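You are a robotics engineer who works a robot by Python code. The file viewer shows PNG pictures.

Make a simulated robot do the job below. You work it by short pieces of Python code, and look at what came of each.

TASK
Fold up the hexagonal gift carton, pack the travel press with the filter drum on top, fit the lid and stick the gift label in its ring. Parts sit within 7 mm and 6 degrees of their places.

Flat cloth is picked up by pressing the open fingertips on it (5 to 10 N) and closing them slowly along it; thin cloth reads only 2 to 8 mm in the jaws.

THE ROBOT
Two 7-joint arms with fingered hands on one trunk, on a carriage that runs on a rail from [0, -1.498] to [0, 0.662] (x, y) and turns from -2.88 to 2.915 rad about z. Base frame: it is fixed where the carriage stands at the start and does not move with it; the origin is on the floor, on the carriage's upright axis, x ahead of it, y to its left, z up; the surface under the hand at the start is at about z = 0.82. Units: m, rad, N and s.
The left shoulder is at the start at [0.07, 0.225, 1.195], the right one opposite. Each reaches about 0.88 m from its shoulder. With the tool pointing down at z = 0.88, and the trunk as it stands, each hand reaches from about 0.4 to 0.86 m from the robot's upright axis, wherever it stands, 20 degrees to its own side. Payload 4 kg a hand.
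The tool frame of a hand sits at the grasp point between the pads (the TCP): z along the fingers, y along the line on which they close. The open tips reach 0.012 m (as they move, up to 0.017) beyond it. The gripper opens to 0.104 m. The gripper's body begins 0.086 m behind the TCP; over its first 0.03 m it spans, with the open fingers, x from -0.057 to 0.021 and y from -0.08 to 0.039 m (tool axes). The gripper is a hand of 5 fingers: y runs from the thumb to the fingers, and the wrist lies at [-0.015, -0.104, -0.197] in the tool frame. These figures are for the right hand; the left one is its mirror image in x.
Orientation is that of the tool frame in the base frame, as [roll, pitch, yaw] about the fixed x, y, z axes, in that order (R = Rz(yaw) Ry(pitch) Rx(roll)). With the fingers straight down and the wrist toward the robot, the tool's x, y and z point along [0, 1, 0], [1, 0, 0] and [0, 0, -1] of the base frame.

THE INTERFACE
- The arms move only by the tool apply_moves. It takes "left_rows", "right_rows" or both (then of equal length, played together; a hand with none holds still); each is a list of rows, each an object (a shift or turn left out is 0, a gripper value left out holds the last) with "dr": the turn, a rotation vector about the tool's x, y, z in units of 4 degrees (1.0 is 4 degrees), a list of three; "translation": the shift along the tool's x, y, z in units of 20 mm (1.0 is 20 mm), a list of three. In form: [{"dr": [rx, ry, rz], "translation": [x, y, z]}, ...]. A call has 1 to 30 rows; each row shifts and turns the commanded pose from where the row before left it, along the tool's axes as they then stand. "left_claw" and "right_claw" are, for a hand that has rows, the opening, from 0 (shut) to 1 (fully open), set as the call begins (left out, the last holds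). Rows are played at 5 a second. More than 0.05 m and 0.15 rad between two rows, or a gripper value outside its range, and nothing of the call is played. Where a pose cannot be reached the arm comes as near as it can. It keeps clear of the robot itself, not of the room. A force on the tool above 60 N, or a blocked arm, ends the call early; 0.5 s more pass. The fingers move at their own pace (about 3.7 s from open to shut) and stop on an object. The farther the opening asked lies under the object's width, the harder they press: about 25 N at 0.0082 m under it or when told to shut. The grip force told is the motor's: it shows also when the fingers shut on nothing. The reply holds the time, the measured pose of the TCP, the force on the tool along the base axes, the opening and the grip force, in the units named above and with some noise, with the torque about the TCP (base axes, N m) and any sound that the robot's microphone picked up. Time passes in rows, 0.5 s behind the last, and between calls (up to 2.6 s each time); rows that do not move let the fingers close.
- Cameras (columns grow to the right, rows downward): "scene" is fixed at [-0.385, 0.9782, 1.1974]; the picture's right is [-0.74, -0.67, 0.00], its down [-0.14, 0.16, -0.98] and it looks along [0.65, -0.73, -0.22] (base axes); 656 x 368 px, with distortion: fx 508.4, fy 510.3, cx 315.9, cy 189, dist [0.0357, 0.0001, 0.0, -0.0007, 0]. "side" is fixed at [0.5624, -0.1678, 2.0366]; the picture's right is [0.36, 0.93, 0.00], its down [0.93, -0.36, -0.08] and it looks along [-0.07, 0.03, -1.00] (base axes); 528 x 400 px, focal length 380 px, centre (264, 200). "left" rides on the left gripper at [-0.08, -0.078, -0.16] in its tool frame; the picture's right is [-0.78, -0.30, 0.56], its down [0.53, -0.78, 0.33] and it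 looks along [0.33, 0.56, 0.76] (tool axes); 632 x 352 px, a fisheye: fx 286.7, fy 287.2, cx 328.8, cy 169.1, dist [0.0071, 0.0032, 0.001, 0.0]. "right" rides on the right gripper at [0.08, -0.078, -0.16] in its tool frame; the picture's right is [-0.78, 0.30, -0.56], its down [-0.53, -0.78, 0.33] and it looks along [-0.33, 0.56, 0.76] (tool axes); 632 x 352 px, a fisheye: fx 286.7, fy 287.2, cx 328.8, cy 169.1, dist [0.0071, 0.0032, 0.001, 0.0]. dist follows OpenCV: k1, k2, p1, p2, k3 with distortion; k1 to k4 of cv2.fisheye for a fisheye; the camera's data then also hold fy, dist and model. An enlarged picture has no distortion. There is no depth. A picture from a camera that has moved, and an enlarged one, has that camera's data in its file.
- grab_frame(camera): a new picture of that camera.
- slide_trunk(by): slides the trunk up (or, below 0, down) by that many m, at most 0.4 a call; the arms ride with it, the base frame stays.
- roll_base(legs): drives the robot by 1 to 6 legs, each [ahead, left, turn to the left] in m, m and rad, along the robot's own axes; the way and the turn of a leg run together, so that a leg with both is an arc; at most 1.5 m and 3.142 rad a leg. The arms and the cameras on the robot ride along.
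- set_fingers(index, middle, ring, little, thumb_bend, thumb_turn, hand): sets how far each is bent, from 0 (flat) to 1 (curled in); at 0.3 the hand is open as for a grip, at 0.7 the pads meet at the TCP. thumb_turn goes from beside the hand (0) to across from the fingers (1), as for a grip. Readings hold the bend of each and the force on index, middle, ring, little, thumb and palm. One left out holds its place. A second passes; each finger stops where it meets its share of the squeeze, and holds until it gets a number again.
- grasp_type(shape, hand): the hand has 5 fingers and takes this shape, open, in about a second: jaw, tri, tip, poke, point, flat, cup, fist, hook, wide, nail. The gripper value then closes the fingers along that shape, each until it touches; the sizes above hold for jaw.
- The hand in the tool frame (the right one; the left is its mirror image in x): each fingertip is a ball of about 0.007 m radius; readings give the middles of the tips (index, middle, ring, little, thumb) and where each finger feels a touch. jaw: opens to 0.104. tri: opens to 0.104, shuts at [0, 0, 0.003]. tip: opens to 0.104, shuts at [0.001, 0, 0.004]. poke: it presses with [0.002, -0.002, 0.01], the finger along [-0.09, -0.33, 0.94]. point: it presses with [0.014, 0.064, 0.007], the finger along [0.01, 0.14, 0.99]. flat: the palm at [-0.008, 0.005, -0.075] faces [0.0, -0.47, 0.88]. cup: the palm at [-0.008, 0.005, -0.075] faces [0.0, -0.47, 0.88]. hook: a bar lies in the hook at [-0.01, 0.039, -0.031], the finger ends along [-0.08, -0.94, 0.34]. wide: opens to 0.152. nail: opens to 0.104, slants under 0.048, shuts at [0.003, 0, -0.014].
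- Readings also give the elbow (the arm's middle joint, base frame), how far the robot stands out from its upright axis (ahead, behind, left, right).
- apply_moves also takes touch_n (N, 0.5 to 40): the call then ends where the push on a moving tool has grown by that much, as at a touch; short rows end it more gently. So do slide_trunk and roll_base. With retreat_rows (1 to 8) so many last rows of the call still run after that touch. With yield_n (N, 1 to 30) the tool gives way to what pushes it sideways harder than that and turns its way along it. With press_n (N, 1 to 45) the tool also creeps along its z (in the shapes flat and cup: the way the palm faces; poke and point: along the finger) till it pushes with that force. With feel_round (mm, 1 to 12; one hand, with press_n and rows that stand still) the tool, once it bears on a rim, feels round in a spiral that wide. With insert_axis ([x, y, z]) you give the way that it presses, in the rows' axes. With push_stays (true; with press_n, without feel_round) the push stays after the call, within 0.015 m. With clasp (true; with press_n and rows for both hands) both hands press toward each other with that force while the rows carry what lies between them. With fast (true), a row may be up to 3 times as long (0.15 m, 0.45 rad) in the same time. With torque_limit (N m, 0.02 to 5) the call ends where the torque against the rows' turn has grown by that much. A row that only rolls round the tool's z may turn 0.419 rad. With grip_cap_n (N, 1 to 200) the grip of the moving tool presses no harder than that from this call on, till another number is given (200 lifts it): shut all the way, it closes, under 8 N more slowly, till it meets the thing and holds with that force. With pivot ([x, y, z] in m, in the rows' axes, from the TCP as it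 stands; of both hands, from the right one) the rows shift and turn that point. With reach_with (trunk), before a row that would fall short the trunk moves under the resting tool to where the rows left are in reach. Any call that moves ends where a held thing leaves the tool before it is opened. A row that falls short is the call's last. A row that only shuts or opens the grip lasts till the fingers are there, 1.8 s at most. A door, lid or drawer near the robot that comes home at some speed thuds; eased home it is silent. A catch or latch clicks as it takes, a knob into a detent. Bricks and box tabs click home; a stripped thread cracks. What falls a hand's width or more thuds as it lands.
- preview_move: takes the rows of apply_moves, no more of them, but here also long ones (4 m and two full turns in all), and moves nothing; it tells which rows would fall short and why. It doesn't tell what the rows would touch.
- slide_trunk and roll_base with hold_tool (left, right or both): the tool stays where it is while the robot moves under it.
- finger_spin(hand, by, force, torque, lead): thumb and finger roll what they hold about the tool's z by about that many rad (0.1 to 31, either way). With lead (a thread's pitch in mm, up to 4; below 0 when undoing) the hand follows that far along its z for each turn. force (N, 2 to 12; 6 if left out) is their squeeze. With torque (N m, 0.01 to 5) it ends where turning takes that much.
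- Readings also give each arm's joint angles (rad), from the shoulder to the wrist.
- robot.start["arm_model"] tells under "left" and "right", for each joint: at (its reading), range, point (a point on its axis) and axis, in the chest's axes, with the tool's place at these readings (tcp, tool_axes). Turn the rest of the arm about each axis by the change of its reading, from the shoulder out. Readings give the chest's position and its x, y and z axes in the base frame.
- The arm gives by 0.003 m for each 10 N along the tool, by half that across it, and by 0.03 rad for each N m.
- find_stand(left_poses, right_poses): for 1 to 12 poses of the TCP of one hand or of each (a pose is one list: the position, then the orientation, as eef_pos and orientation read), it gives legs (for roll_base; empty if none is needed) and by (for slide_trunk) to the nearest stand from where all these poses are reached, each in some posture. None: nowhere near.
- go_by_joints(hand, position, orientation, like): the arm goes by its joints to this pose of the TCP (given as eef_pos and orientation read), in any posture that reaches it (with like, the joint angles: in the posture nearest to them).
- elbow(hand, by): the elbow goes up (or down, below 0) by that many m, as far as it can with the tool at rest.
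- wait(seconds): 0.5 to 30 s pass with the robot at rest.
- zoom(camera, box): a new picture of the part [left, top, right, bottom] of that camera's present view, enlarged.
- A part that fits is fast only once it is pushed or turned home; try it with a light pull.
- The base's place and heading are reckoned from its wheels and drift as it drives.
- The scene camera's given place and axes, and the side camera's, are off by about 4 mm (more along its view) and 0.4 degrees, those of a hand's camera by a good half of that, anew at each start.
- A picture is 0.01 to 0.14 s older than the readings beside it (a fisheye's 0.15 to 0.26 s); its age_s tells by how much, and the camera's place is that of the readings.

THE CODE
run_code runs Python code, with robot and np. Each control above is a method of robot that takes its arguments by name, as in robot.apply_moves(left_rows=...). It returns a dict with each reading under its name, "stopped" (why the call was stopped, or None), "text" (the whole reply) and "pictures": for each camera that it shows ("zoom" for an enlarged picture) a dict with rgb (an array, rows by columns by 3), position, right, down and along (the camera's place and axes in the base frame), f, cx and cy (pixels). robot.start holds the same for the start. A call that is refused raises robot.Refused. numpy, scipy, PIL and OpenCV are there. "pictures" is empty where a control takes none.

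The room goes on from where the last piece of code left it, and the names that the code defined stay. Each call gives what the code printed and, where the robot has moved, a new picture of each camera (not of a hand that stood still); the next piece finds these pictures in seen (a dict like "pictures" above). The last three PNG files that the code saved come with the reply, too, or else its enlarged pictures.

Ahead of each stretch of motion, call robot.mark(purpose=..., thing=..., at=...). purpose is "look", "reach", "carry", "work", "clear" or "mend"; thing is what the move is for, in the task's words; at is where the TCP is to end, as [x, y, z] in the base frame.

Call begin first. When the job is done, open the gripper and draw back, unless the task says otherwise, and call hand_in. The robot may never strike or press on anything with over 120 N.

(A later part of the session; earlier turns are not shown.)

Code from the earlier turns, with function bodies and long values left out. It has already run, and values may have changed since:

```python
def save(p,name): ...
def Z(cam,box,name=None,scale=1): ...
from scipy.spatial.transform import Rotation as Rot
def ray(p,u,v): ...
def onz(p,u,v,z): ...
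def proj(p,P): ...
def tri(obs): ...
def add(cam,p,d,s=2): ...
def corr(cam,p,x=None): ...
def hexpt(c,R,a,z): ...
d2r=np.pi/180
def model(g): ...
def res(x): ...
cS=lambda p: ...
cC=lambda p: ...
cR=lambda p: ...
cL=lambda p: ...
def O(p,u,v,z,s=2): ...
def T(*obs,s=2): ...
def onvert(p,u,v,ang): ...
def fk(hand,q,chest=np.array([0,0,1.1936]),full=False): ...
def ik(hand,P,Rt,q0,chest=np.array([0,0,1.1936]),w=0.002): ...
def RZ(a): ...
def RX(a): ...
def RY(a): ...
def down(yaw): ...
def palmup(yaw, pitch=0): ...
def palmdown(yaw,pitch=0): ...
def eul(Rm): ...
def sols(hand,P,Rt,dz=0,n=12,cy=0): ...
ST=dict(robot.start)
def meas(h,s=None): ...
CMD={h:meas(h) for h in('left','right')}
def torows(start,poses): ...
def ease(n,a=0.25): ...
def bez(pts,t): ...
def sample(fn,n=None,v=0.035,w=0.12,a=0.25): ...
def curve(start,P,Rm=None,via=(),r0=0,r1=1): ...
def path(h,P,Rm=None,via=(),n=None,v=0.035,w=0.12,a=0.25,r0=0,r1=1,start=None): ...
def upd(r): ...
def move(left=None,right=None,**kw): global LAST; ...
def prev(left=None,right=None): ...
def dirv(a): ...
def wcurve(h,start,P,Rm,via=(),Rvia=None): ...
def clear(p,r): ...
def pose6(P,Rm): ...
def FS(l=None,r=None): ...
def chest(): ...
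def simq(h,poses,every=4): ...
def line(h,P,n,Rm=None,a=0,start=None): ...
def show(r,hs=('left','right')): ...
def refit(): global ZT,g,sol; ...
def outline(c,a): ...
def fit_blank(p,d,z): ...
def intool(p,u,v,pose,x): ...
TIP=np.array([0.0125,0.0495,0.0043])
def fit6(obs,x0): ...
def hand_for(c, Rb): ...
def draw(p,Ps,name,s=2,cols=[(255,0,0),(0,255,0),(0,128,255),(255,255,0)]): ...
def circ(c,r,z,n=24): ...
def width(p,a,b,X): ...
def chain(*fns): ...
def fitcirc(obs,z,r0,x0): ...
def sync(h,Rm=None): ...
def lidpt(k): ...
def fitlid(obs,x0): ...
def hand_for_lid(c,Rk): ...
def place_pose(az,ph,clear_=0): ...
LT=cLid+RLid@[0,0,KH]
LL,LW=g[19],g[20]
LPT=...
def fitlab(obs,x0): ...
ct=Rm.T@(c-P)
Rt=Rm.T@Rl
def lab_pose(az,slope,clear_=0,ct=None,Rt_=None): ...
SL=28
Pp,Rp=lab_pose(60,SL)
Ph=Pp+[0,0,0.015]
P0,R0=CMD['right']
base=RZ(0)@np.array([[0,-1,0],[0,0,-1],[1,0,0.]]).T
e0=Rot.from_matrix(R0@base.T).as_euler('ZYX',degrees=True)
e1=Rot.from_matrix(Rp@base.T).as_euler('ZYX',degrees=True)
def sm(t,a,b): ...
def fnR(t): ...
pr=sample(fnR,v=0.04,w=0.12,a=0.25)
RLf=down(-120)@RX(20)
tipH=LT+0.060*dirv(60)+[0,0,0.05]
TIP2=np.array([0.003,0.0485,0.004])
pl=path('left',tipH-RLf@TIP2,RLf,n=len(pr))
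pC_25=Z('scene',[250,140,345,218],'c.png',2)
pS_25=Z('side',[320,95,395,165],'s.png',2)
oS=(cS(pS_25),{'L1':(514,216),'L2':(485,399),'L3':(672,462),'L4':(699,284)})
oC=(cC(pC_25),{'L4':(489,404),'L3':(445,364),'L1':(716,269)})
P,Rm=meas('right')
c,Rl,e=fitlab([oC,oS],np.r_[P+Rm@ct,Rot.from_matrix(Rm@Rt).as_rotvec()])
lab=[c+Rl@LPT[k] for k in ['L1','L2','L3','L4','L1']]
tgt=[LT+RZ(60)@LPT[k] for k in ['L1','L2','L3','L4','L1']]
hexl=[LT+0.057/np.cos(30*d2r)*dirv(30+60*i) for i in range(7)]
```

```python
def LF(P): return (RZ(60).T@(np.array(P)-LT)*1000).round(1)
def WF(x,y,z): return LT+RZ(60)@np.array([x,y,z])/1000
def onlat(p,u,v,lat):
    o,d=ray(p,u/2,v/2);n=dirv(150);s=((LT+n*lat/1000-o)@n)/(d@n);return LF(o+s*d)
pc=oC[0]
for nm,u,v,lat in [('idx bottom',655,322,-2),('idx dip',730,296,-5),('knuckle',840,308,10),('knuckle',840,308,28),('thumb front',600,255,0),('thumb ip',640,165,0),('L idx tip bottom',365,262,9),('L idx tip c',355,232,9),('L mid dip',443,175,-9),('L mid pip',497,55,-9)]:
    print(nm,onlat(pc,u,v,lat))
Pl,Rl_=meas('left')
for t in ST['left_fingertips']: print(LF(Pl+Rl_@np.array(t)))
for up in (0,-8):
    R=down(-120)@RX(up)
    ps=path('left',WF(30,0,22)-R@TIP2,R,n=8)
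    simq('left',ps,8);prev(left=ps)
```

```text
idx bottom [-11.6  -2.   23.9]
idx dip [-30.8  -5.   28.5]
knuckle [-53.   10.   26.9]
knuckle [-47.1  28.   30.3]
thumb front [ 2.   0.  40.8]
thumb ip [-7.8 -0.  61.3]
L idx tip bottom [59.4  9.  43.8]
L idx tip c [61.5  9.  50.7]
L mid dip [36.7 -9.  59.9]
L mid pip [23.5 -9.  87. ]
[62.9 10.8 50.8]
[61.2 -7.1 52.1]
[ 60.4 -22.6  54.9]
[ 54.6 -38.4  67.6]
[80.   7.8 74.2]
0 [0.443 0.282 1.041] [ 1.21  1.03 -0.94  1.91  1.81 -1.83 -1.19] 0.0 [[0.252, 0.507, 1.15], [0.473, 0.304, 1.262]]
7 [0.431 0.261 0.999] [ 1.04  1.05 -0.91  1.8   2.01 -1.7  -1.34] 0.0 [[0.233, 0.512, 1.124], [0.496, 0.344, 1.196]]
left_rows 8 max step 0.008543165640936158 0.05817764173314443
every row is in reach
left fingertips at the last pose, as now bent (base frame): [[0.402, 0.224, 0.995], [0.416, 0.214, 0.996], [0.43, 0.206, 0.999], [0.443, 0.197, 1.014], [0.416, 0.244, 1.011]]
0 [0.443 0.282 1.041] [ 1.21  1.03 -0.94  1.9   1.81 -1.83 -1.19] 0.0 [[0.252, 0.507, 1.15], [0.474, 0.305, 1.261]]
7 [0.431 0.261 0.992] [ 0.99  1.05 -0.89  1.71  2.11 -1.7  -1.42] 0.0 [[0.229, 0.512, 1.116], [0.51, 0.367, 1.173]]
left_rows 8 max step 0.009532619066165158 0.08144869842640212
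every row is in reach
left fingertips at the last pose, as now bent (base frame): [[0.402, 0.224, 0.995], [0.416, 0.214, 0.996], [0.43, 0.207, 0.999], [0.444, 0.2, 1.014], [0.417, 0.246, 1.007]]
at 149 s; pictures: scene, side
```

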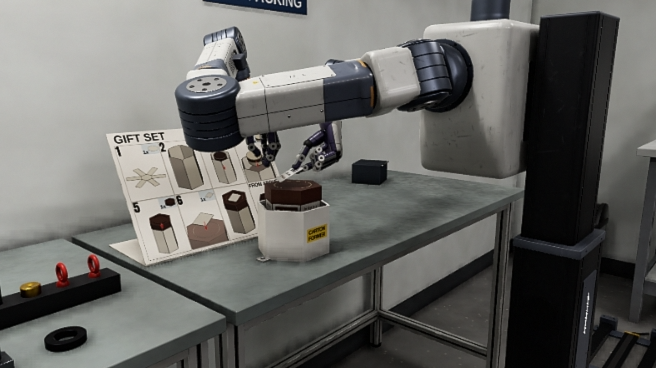

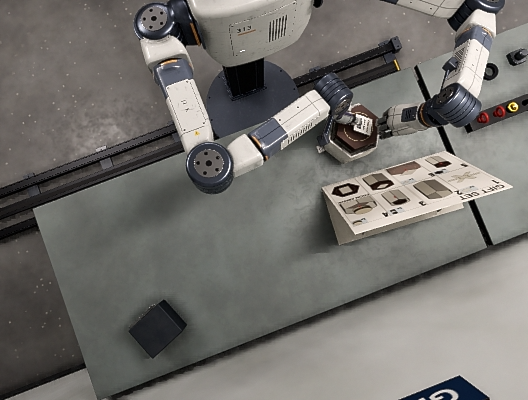

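```python
CMD['right']=meas('right');CMD['left']=(meas('left')[0],CMD['left'][1])
P,Rm=CMD['right']
far=c+Rl[:,0]*LL/2
dR=RZ(0.7)
P1=far+dR@(P-far)+RZ(60)@np.array([-5.5,0.5,-18.0])/1000
RLp=down(-120)@RX(-4)
n=10
pr=path('right',P1,dR@Rm,via=[P+RZ(60)@np.array([-4.5,0.5,-7])/1000],n=n,a=0.3,r1=0.6)
pl=path('left',WF(38,0,24)-RLp@TIP2,RLp,n=n,a=0.25,r1=0.9)
robot.mark(purpose='carry',thing='gift label',at=[float(v) for v in P1])
r=move(left=pl,right=pr)
pC_26=Z('scene',[250,140,345,218],'c.png',2)
pS_26=Z('side',[320,95,395,165],'s.png',2)
pR_26=Z('right',[240,130,400,290],'r.png',2)
```

```text
t 151.0 stopped: None
left joints allow a turn about the tool's z of: [1.92, -3.84] | right joints allow a turn about the tool's z of: [3.142, -1.396] | trunk travel left (down, up): [-0.701, 0.239] | chest position: [0.0001, -0.0005, 1.205]
left pos [0.4349 0.2666 0.9973] err [-0.3 -1.1 -0.1] rot err deg [-0.13 -0.25 -0.02]
    orientation: [3.072, -0.005, -0.524] | contact_force: [-0.3, 0.4, 0.5] | torque: [0.02, -0.01, -0.05] | opening: 0.0155 | finger_force: 0.0 | shape: fingers | bend: [0.39, 0.39, 0.39, 0.38, 1.0, 0.84] | finger forces: [0.1, 0.0, 0.1, 0.1, 0.0, 0.0] | fingertips: [[-0.0067, 0.047, 0.0042], [0.0112, 0.0482, 0.0023], [0.0267, 0.048, -0.0006], [0.0425, 0.0491, -0.0146], [-0.0037, 0.023, -0.012]] | joint angles: [1.014, 1.054, -0.887, 1.737, 2.059, -1.709, -1.396] | elbow: [0.2287, 0.5122, 1.1236]
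right pos [0.3823 0.1767 0.9907] err [-0.3  0.  -0.8] rot err deg [-0.16 -0.03  0.24]
    orientation: [-2.179, 0.173, -0.612] | contact_force: [0.0, 0.6, -0.4] | torque: [-0.01, 0.02, -0.01] | opening: 0.0 | finger_force: 16.3 | shape: tip | bend: [0.7, 1.0, 1.0, 1.0, 0.7, 1.0] | finger forces: [14.4, 0.1, 0.1, 0.0, 14.5, 0.1] | fingertips: [[0.0028, 0.0032, 0.0032], [-0.0092, -0.0026, -0.0581], [-0.026, -0.0053, -0.0652], [-0.0366, -0.0058, -0.0702], [0.0007, -0.0062, 0.0032]] | touch: [[0.002, -0.0016, 0.0035], -, -, -, [0.0019, -0.0027, 0.0031]] | joint angles: [1.632, 0.075, -1.674, 1.932, -1.703, 1.129, 0.963] | elbow: [0.4098, -0.232, 1.2257]
at 151 s; pictures: scene, right, left, side, c.png, s.png, r.png
```

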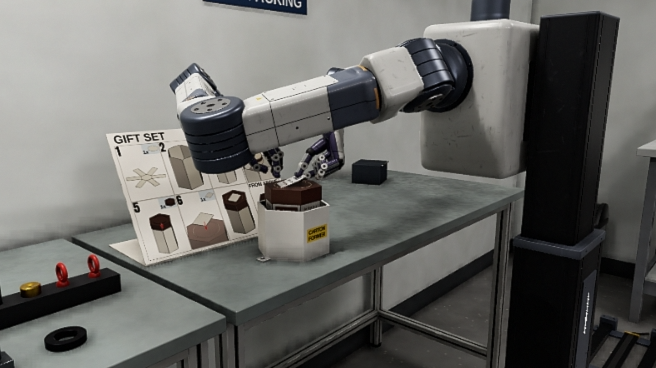

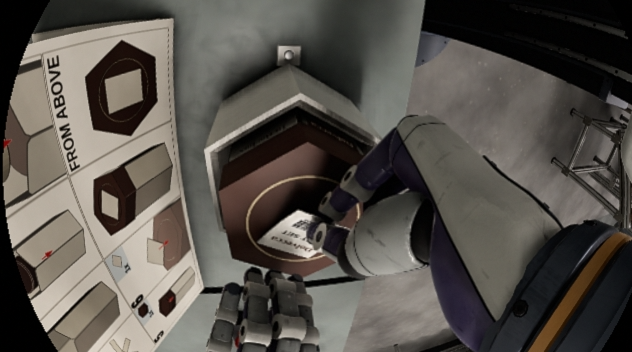

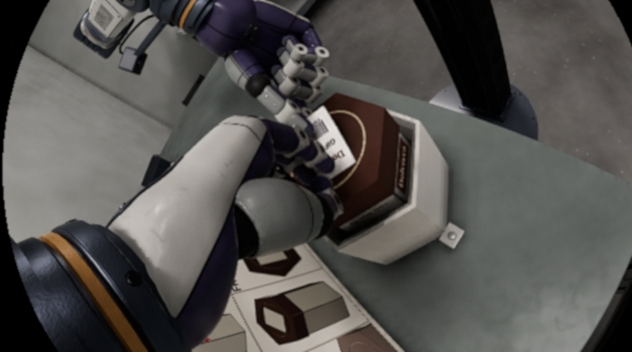

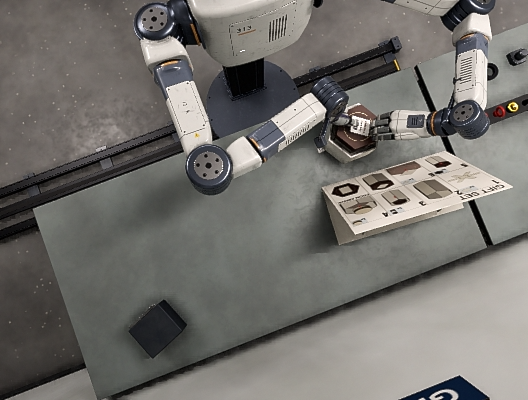

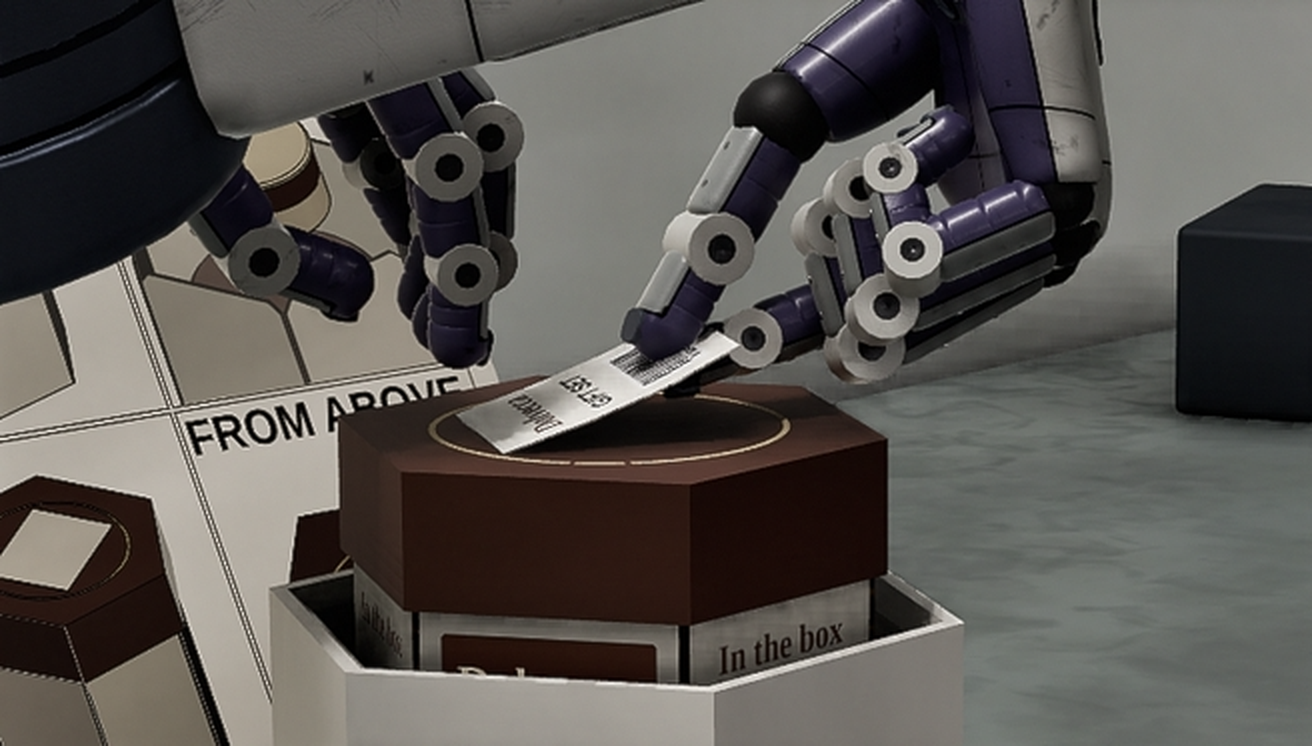

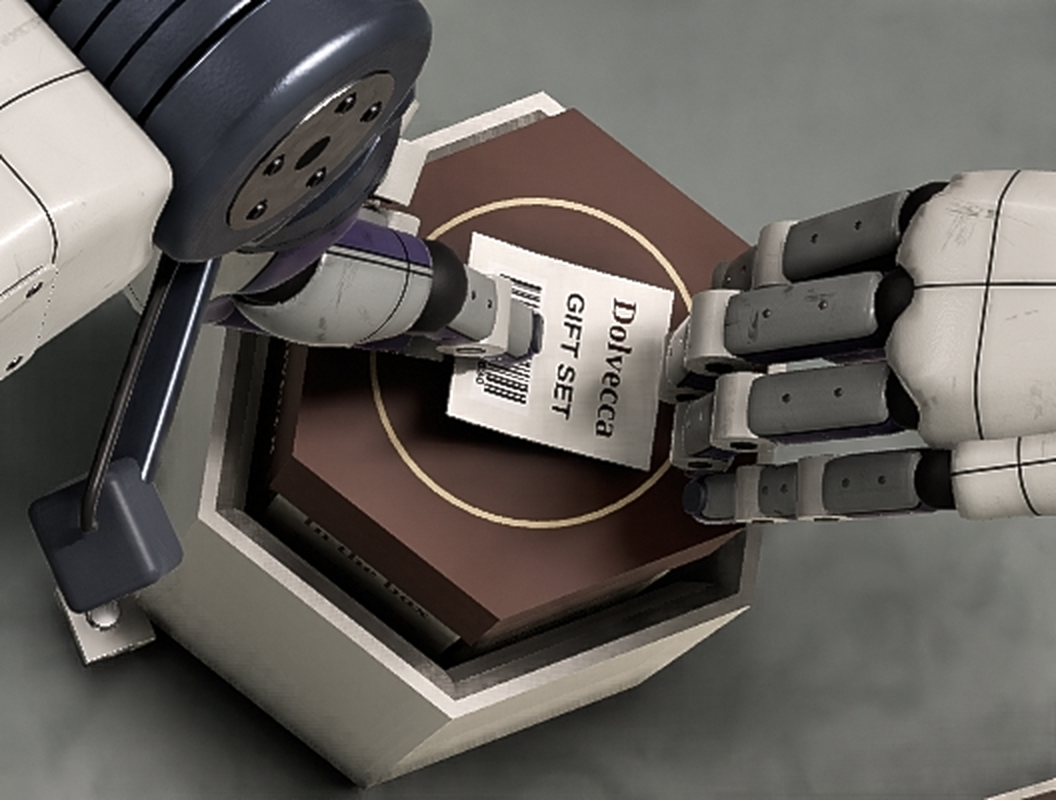

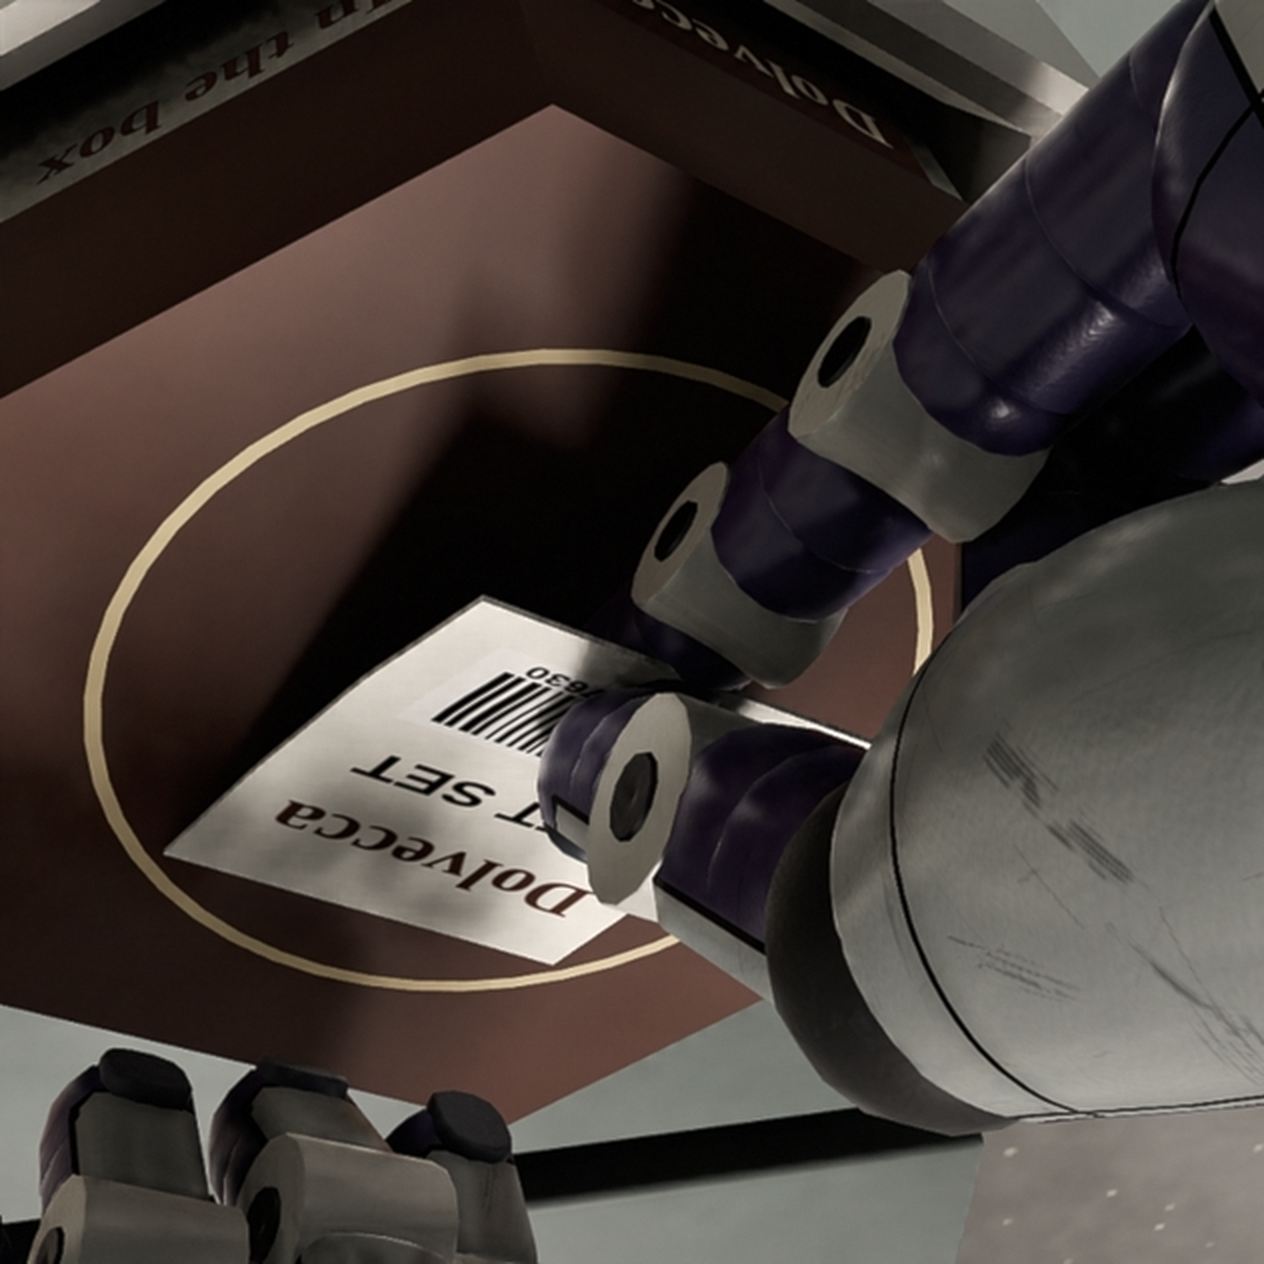

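```python
ps,pc=cS(pS_26),cC(pC_26)
for k,a,b in [('L4',(673,292),(504,453)),('L3',(647,469),(457,413)),('L1',(473,233),(740,345))]:
    t=T((ps,*a),(pc,*b));print(k,LF(t[0]),np.round(t[1],4))
for nm,u,v,lat in [('idx bottom',683,398,-2),('knuckle',868,385,10),('thumb front',621,332,0),('thumb ip',664,240,0),('L idx tip bottom',462,368,9),('L idx tip c',458,337,9),('L mid dip',517,262,-9),('L mid pip',523,135,-9)]:
    print(nm,onlat(pc,u,v,lat))
Pl,Rl_=meas('left')
for t in ST['left_fingertips']: print(LF(Pl+Rl_@np.array(t)))
```

```text
L4 [31.2 23.2  0.7] [0.0002 0.0002]
L3 [ 31.  -22.6   1. ] [0.0002 0.0002]
L1 [-24.7  23.1  22.2] [0.0001 0.0001]
idx bottom [-18.2  -2.    5.5]
knuckle [-59.9  10.    8.2]
thumb front [-2.8  0.  22.4]
thumb ip [-13.4   0.   43.5]
L idx tip bottom [37.4  9.  18.1]
L idx tip c [38.2  9.  25.3]
L mid dip [19.5 -9.  38.7]
L mid pip [17.6 -9.  68.3]
[38.3  9.4 23.5]
[37.3 -8.5 25.6]
[ 37.7 -24.   28.5]
[ 37.5 -39.7  42.6]
[63.4  6.5 38. ]
at 151 s; pictures: none, as the robot has not moved
```

```python
def D(x,y,z): return RZ(60)@np.array([x,y,z])/1000
P,Rm=CMD['left']
P1=P+D(-15,-2,-15.5)
robot.mark(purpose='work',thing='gift label',at=[float(v) for v in P1+D(0,0,-2)])
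r=move(left=path('left',P1,via=[P+D(-15,-2,-2),P+D(-15,-2,-6)],n=6,a=0.3))
ax=[float(v) for v in Rm.T@np.array([0,0,-1.])]
r=move(left=[CMD['left']]*6,press_n=7,insert_axis=ax,push_stays=True)
pC_27=Z('scene',[250,140,345,218],'c.png',2)
pS_27=Z('side',[320,95,395,165],'s.png',2)
pR_27=Z('right',[240,130,400,290],'r.png',2)
```

```text
t 152.5 stopped: None
left joints allow a turn about the tool's z of: [1.92, -3.84] | trunk travel left (down, up): [-0.701, 0.239] | chest position: [0.0002, -0.0005, 1.205]
left pos [0.4285 0.2524 0.982 ] err [-0.9 -1.4  0.1] rot err deg [-0.13 -0.25 -0.02]
    orientation: [3.072, -0.005, -0.524] | contact_force: [-0.4, -0.7, 0.1] | torque: [0.02, 0.03, 0.0] | opening: 0.0155 | finger_force: 0.5 | shape: fingers | bend: [0.39, 0.39, 0.39, 0.38, 1.0, 0.84] | finger forces: [0.0, 0.2, 0.0, 0.1, 0.0, 0.1] | fingertips: [[-0.0067, 0.047, 0.0042], [0.0112, 0.0482, 0.0023], [0.0267, 0.048, -0.0006], [0.0425, 0.0491, -0.0146], [-0.0037, 0.023, -0.012]] | touch: [-, [0.0067, 0.0491, 0.0111], -, -, -] | joint angles: [0.981, 1.044, -0.897, 1.772, 2.033, -1.663, -1.382] | elbow: [0.2279, 0.5136, 1.1121]
t 153.9 stopped: None
left joints allow a turn about the tool's z of: [1.92, -3.84] | trunk travel left (down, up): [-0.701, 0.239] | chest position: [-0.0002, -0.0006, 1.205]
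left pos [0.4276 0.2527 0.9806] err [0. 0. 0.] rot err deg [0. 0. 0.]
    orientation: [3.06, -0.004, -0.525] | contact_force: [0.3, 0.3, 6.9] | mean force: [0.16, 0.38, 5.41] | still pressing with: 7 | torque: [-0.29, 0.1, 0.06] | opening: 0.0155 | finger_force: 3.5 | shape: fingers | bend: [0.39, 0.39, 0.39, 0.38, 1.0, 0.84] | finger forces: [0.0, 6.7, 0.0, 0.0, 0.1, 0.1] | fingertips: [[-0.0067, 0.047, 0.0042], [0.0112, 0.0482, 0.0023], [0.0267, 0.048, -0.0006], [0.0425, 0.0491, -0.0146], [-0.0037, 0.023, -0.012]] | touch: [-, [0.0084, 0.0484, 0.0111], -, -, -] | joint angles: [0.974, 1.04, -0.895, 1.765, 2.04, -1.662, -1.389] | elbow: [0.2297, 0.5103, 1.1128]
at 154 s; pictures: scene, left, side, c.png, s.png, r.png
```

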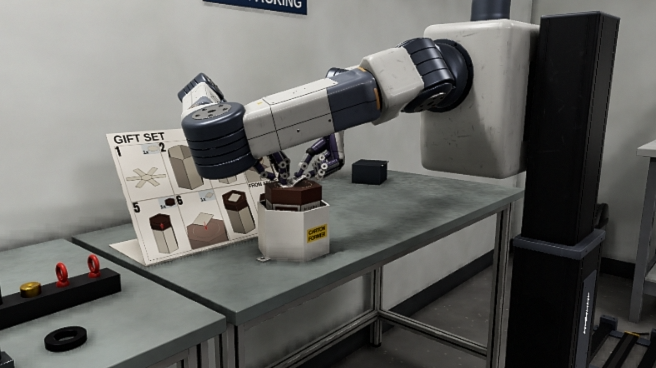

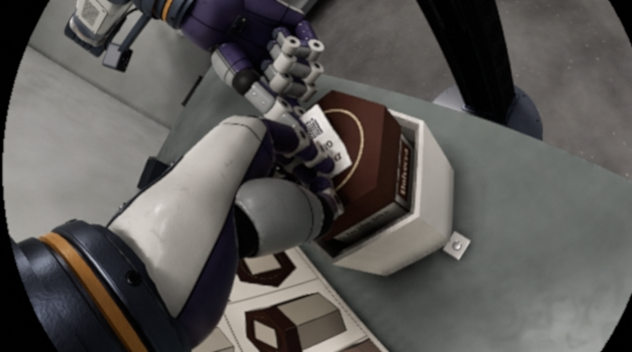

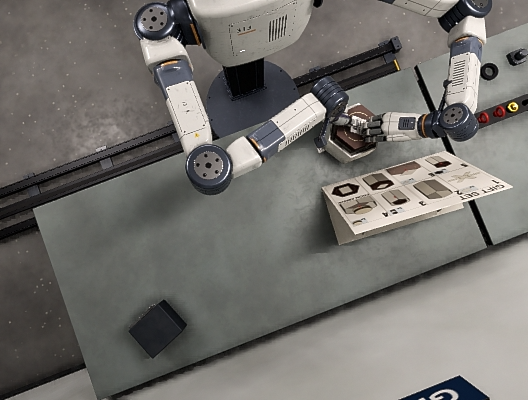

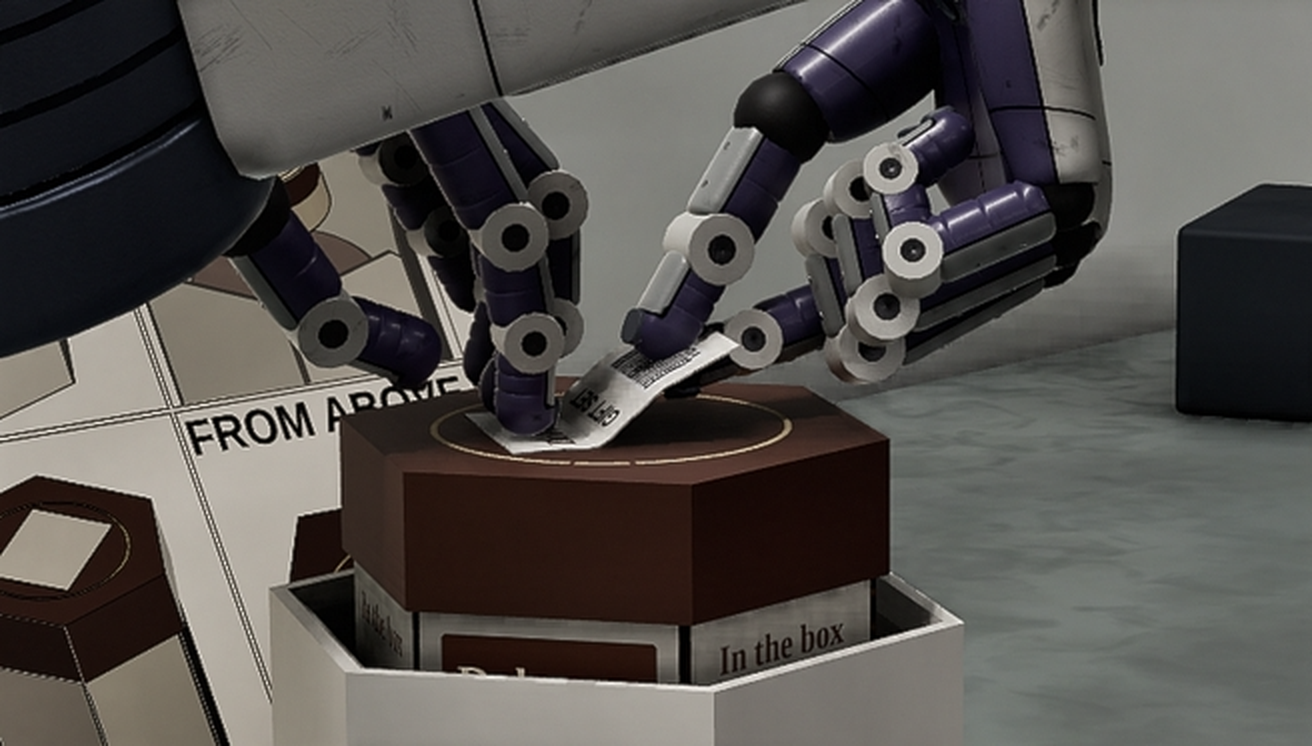

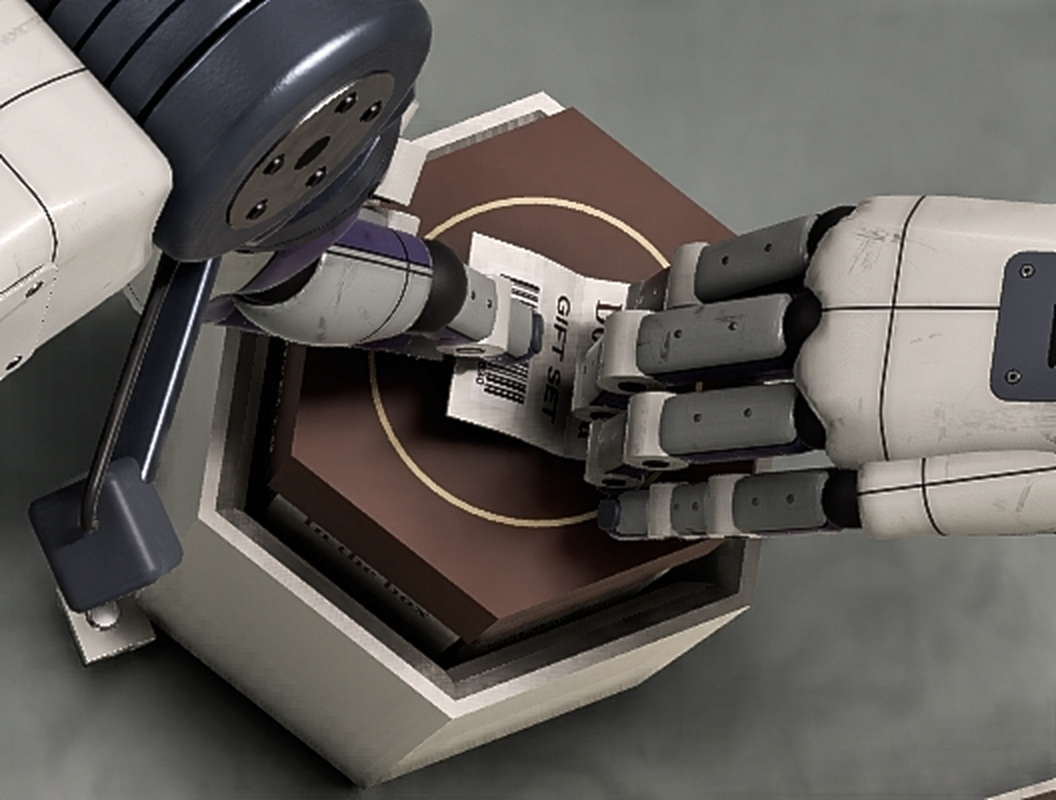

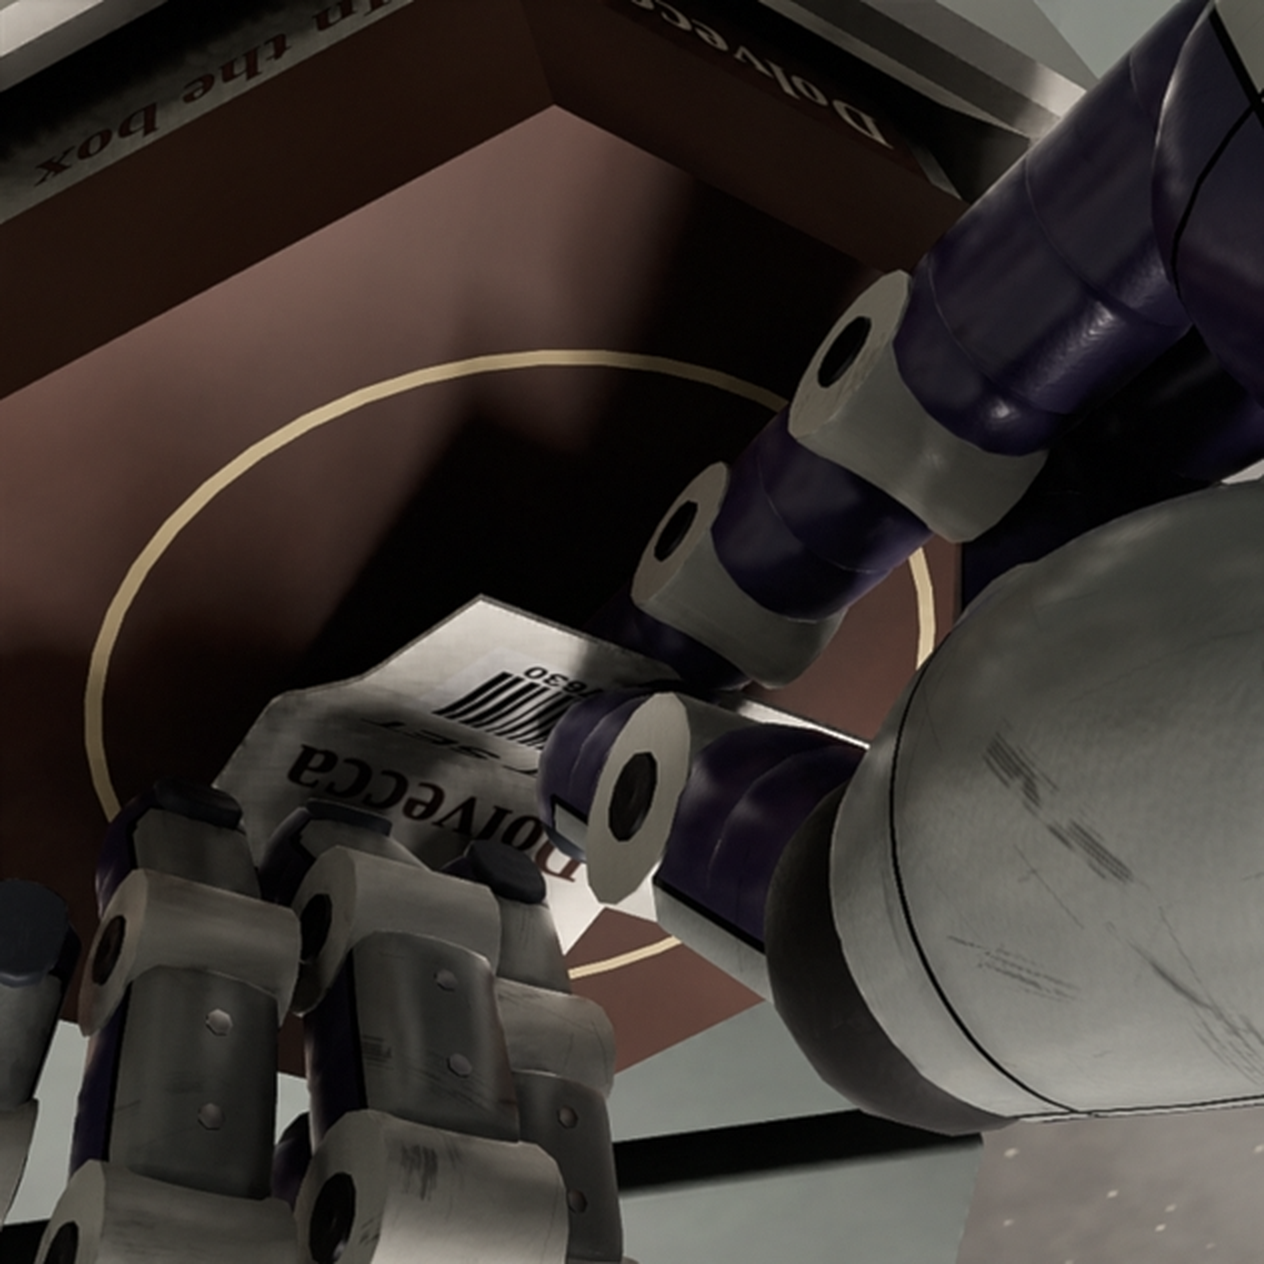

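```python
P,Rm=CMD['right']
P1=P+D(-100,-15,25)
pr=path('right',P1,via=[P+D(-55,0,2)],n=10,a=0.35)
prev(right=pr)
robot.mark(purpose='clear',thing='gift label',at=[float(v) for v in P1])
r=upd(robot.set_fingers(thumb_bend=0.6,hand='right'));show(r)
pC_28=Z('scene',[250,140,345,218],'c.png',2)
```

```text
right_rows 10 max step 0.01603025143667004 0.0
every row is in reach
right fingertips at the last pose, as now bent (base frame): [[0.349, 0.081, 1.011], [0.318, 0.045, 1.051], [0.303, 0.05, 1.061], [0.292, 0.053, 1.066], [0.352, 0.086, 1.02]]
t 154.8 stopped: None
trunk travel left (down, up): [-0.701, 0.239] | chest position: [-0.0002, -0.0006, 1.205]
left pos [0.4275 0.2527 0.9806] err [-0.1  0.   0. ] rot err deg [0. 0. 0.]
    orientation: [3.06, -0.004, -0.525] | contact_force: [-0.2, 0.2, 6.5] | mean force: [0.31, 0.64, 6.64] | still pressing with: 7 | torque: [-0.32, 0.11, 0.01] | opening: 0.0155 | finger_force: 3.3 | shape: fingers | bend: [0.39, 0.39, 0.39, 0.38, 1.0, 0.84] | finger forces: [0.0, 6.5, 0.0, 0.0, 0.1, 0.1] | fingertips: [[-0.0067, 0.047, 0.0042], [0.0112, 0.0482, 0.0023], [0.0267, 0.048, -0.0006], [0.0425, 0.0491, -0.0146], [-0.0037, 0.023, -0.012]] | touch: [-, [0.0089, 0.0485, 0.0112], -, -, -] | joint angles: [0.974, 1.04, -0.895, 1.765, 2.04, -1.662, -1.389] | elbow: [0.2297, 0.5103, 1.1128]
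right pos [0.3822 0.1769 0.9907] err [-0.4  0.2 -0.8] rot err deg [-0.11 -0.06  0.4 ]
    orientation: [-2.178, 0.173, -0.609] | contact_force: [0.1, 0.2, -1.6] | mean force: [0.8, 0.14, -0.37] | torque: [0.01, -0.05, 0.01] | opening: 0.0085 | finger_force: 0.7 | shape: fingers | bend: [0.7, 1.0, 1.0, 1.0, 0.58, 1.0] | finger forces: [0.9, 0.0, 0.0, 0.1, 0.1, 0.1] | fingertips: [[0.0028, 0.0032, 0.0032], [-0.0092, -0.0026, -0.0581], [-0.026, -0.0053, -0.0652], [-0.0366, -0.0058, -0.0702], [0.0008, -0.0204, 0.002]] | touch: [[0.0022, -0.0026, 0.0043], -, -, -, -] | joint angles: [1.632, 0.073, -1.674, 1.93, -1.703, 1.129, 0.963] | elbow: [0.4098, -0.232, 1.2257]
at 155 s; pictures: scene, right, side, c.png
```

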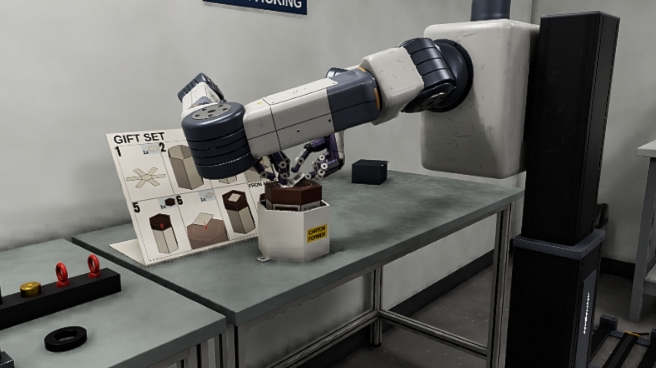

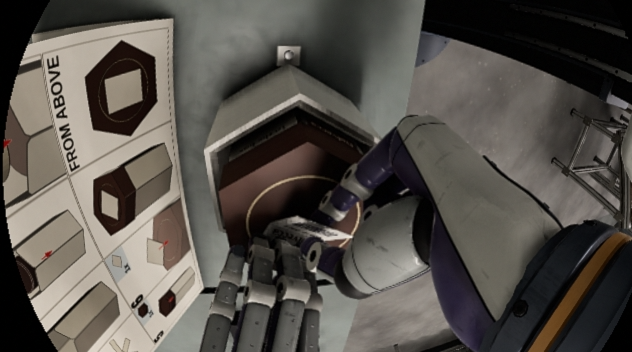

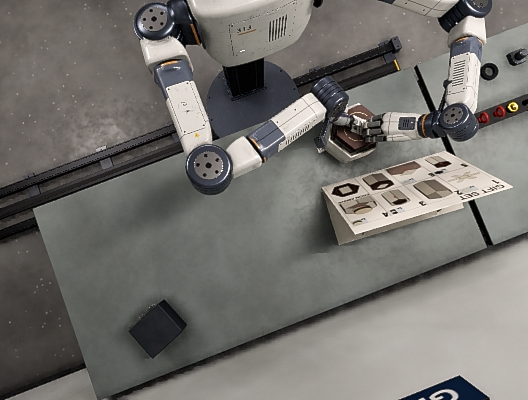

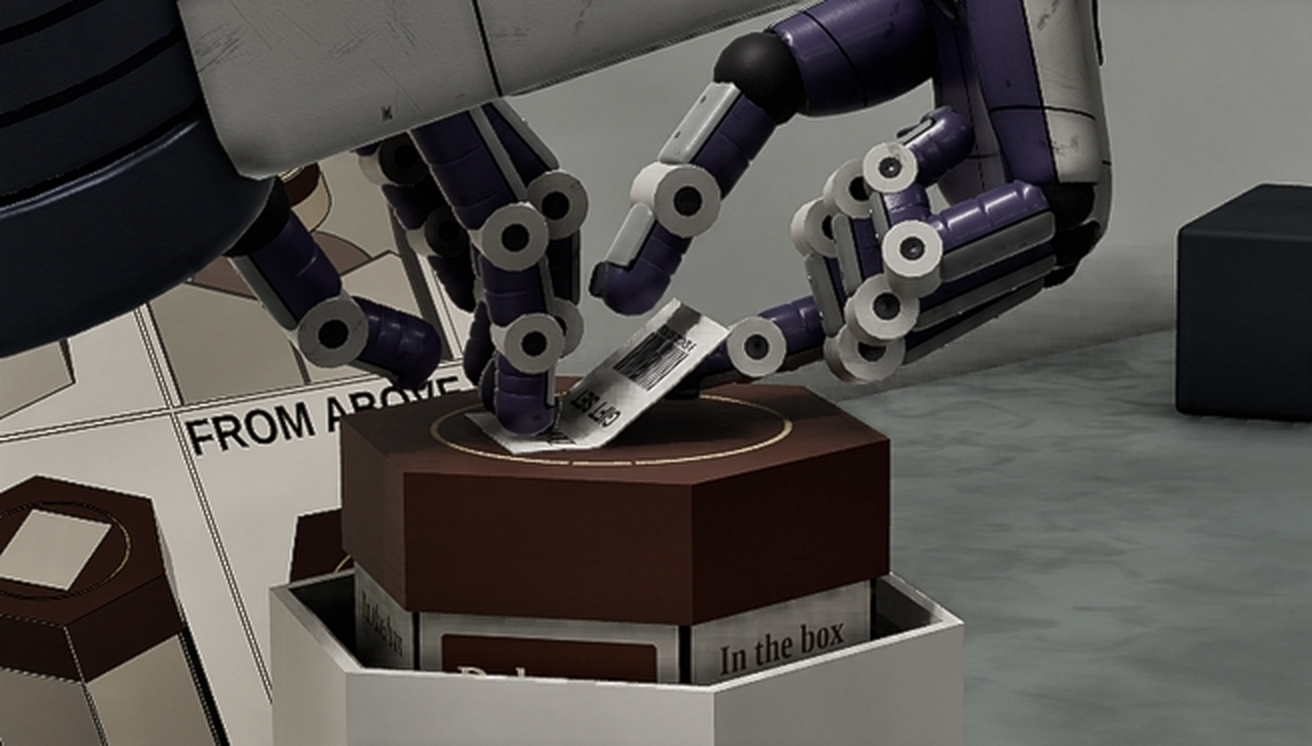

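```python
r=move(right=pr);show(r,['left'])
pC_29=Z('scene',[250,140,345,218],'c.png',2)
pS_29=Z('side',[320,95,395,165],'s.png',2)
pR_29=Z('right',[170,130,330,290],'r.png',2)
```

```text
t 157.6 stopped: None
right joints allow a turn about the tool's z of: [1.92, -1.396] | trunk travel left (down, up): [-0.701, 0.239] | chest position: [-0.0008, -0.0003, 1.2054]
right pos [0.3471 0.0816 1.0154] err [ 1.5 -1.  -1.1] rot err deg [-0.08 -0.01  0.28]
    orientation: [-2.178, 0.174, -0.611] | contact_force: [0.3, 0.2, -0.5] | torque: [-0.05, 0.01, 0.0] | opening: 0.008 | finger_force: 0.3 | shape: fingers | bend: [0.7, 1.0, 1.0, 1.0, 0.59, 1.0] | finger forces: [0.5, 0.1, 0.1, 0.0, 0.2, 0.1] | fingertips: [[0.0028, 0.0032, 0.0032], [-0.0092, -0.0026, -0.0581], [-0.026, -0.0053, -0.0652], [-0.0366, -0.0058, -0.0702], [-0.0001, -0.0203, 0.0018]] | touch: [[0.0012, -0.0036, 0.0026], -, -, -, -] | joint angles: [1.695, 0.337, -1.651, 2.265, -1.682, 1.148, 1.037] | elbow: [0.3944, -0.318, 1.246]
t 157.6 stopped: None
right joints allow a turn about the tool's z of: [1.92, -1.396] | trunk travel left (down, up): [-0.701, 0.239] | chest position: [-0.0008, -0.0003, 1.2054]
left pos [0.4302 0.2505 0.9793] err [ 2.6 -2.2 -1.3] rot err deg [ 0.   -0.   -0.11]
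    orientation: [3.06, -0.004, -0.527] | contact_force: [-0.8, -0.7, 6.3] | still pressing with: 7 | torque: [-0.3, 0.14, -0.05] | opening: 0.0156 | finger_force: 3.3 | shape: fingers | bend: [0.39, 0.37, 0.39, 0.38, 1.0, 0.84] | finger forces: [0.0, 6.6, 0.0, 0.0, 0.0, 0.0] | fingertips: [[-0.0067, 0.047, 0.0042], [0.0112, 0.0516, 0.0031], [0.0267, 0.048, -0.0006], [0.0425, 0.0491, -0.0146], [-0.0037, 0.023, -0.012]] | touch: [-, [0.0088, 0.0518, 0.011], -, -, -] | joint angles: [0.972, 1.038, -0.895, 1.763, 2.039, -1.663, -1.391] | elbow: [0.2307, 0.5106, 1.1132]
at 158 s; pictures: scene, right, side, c.png, s.png, r.png
```

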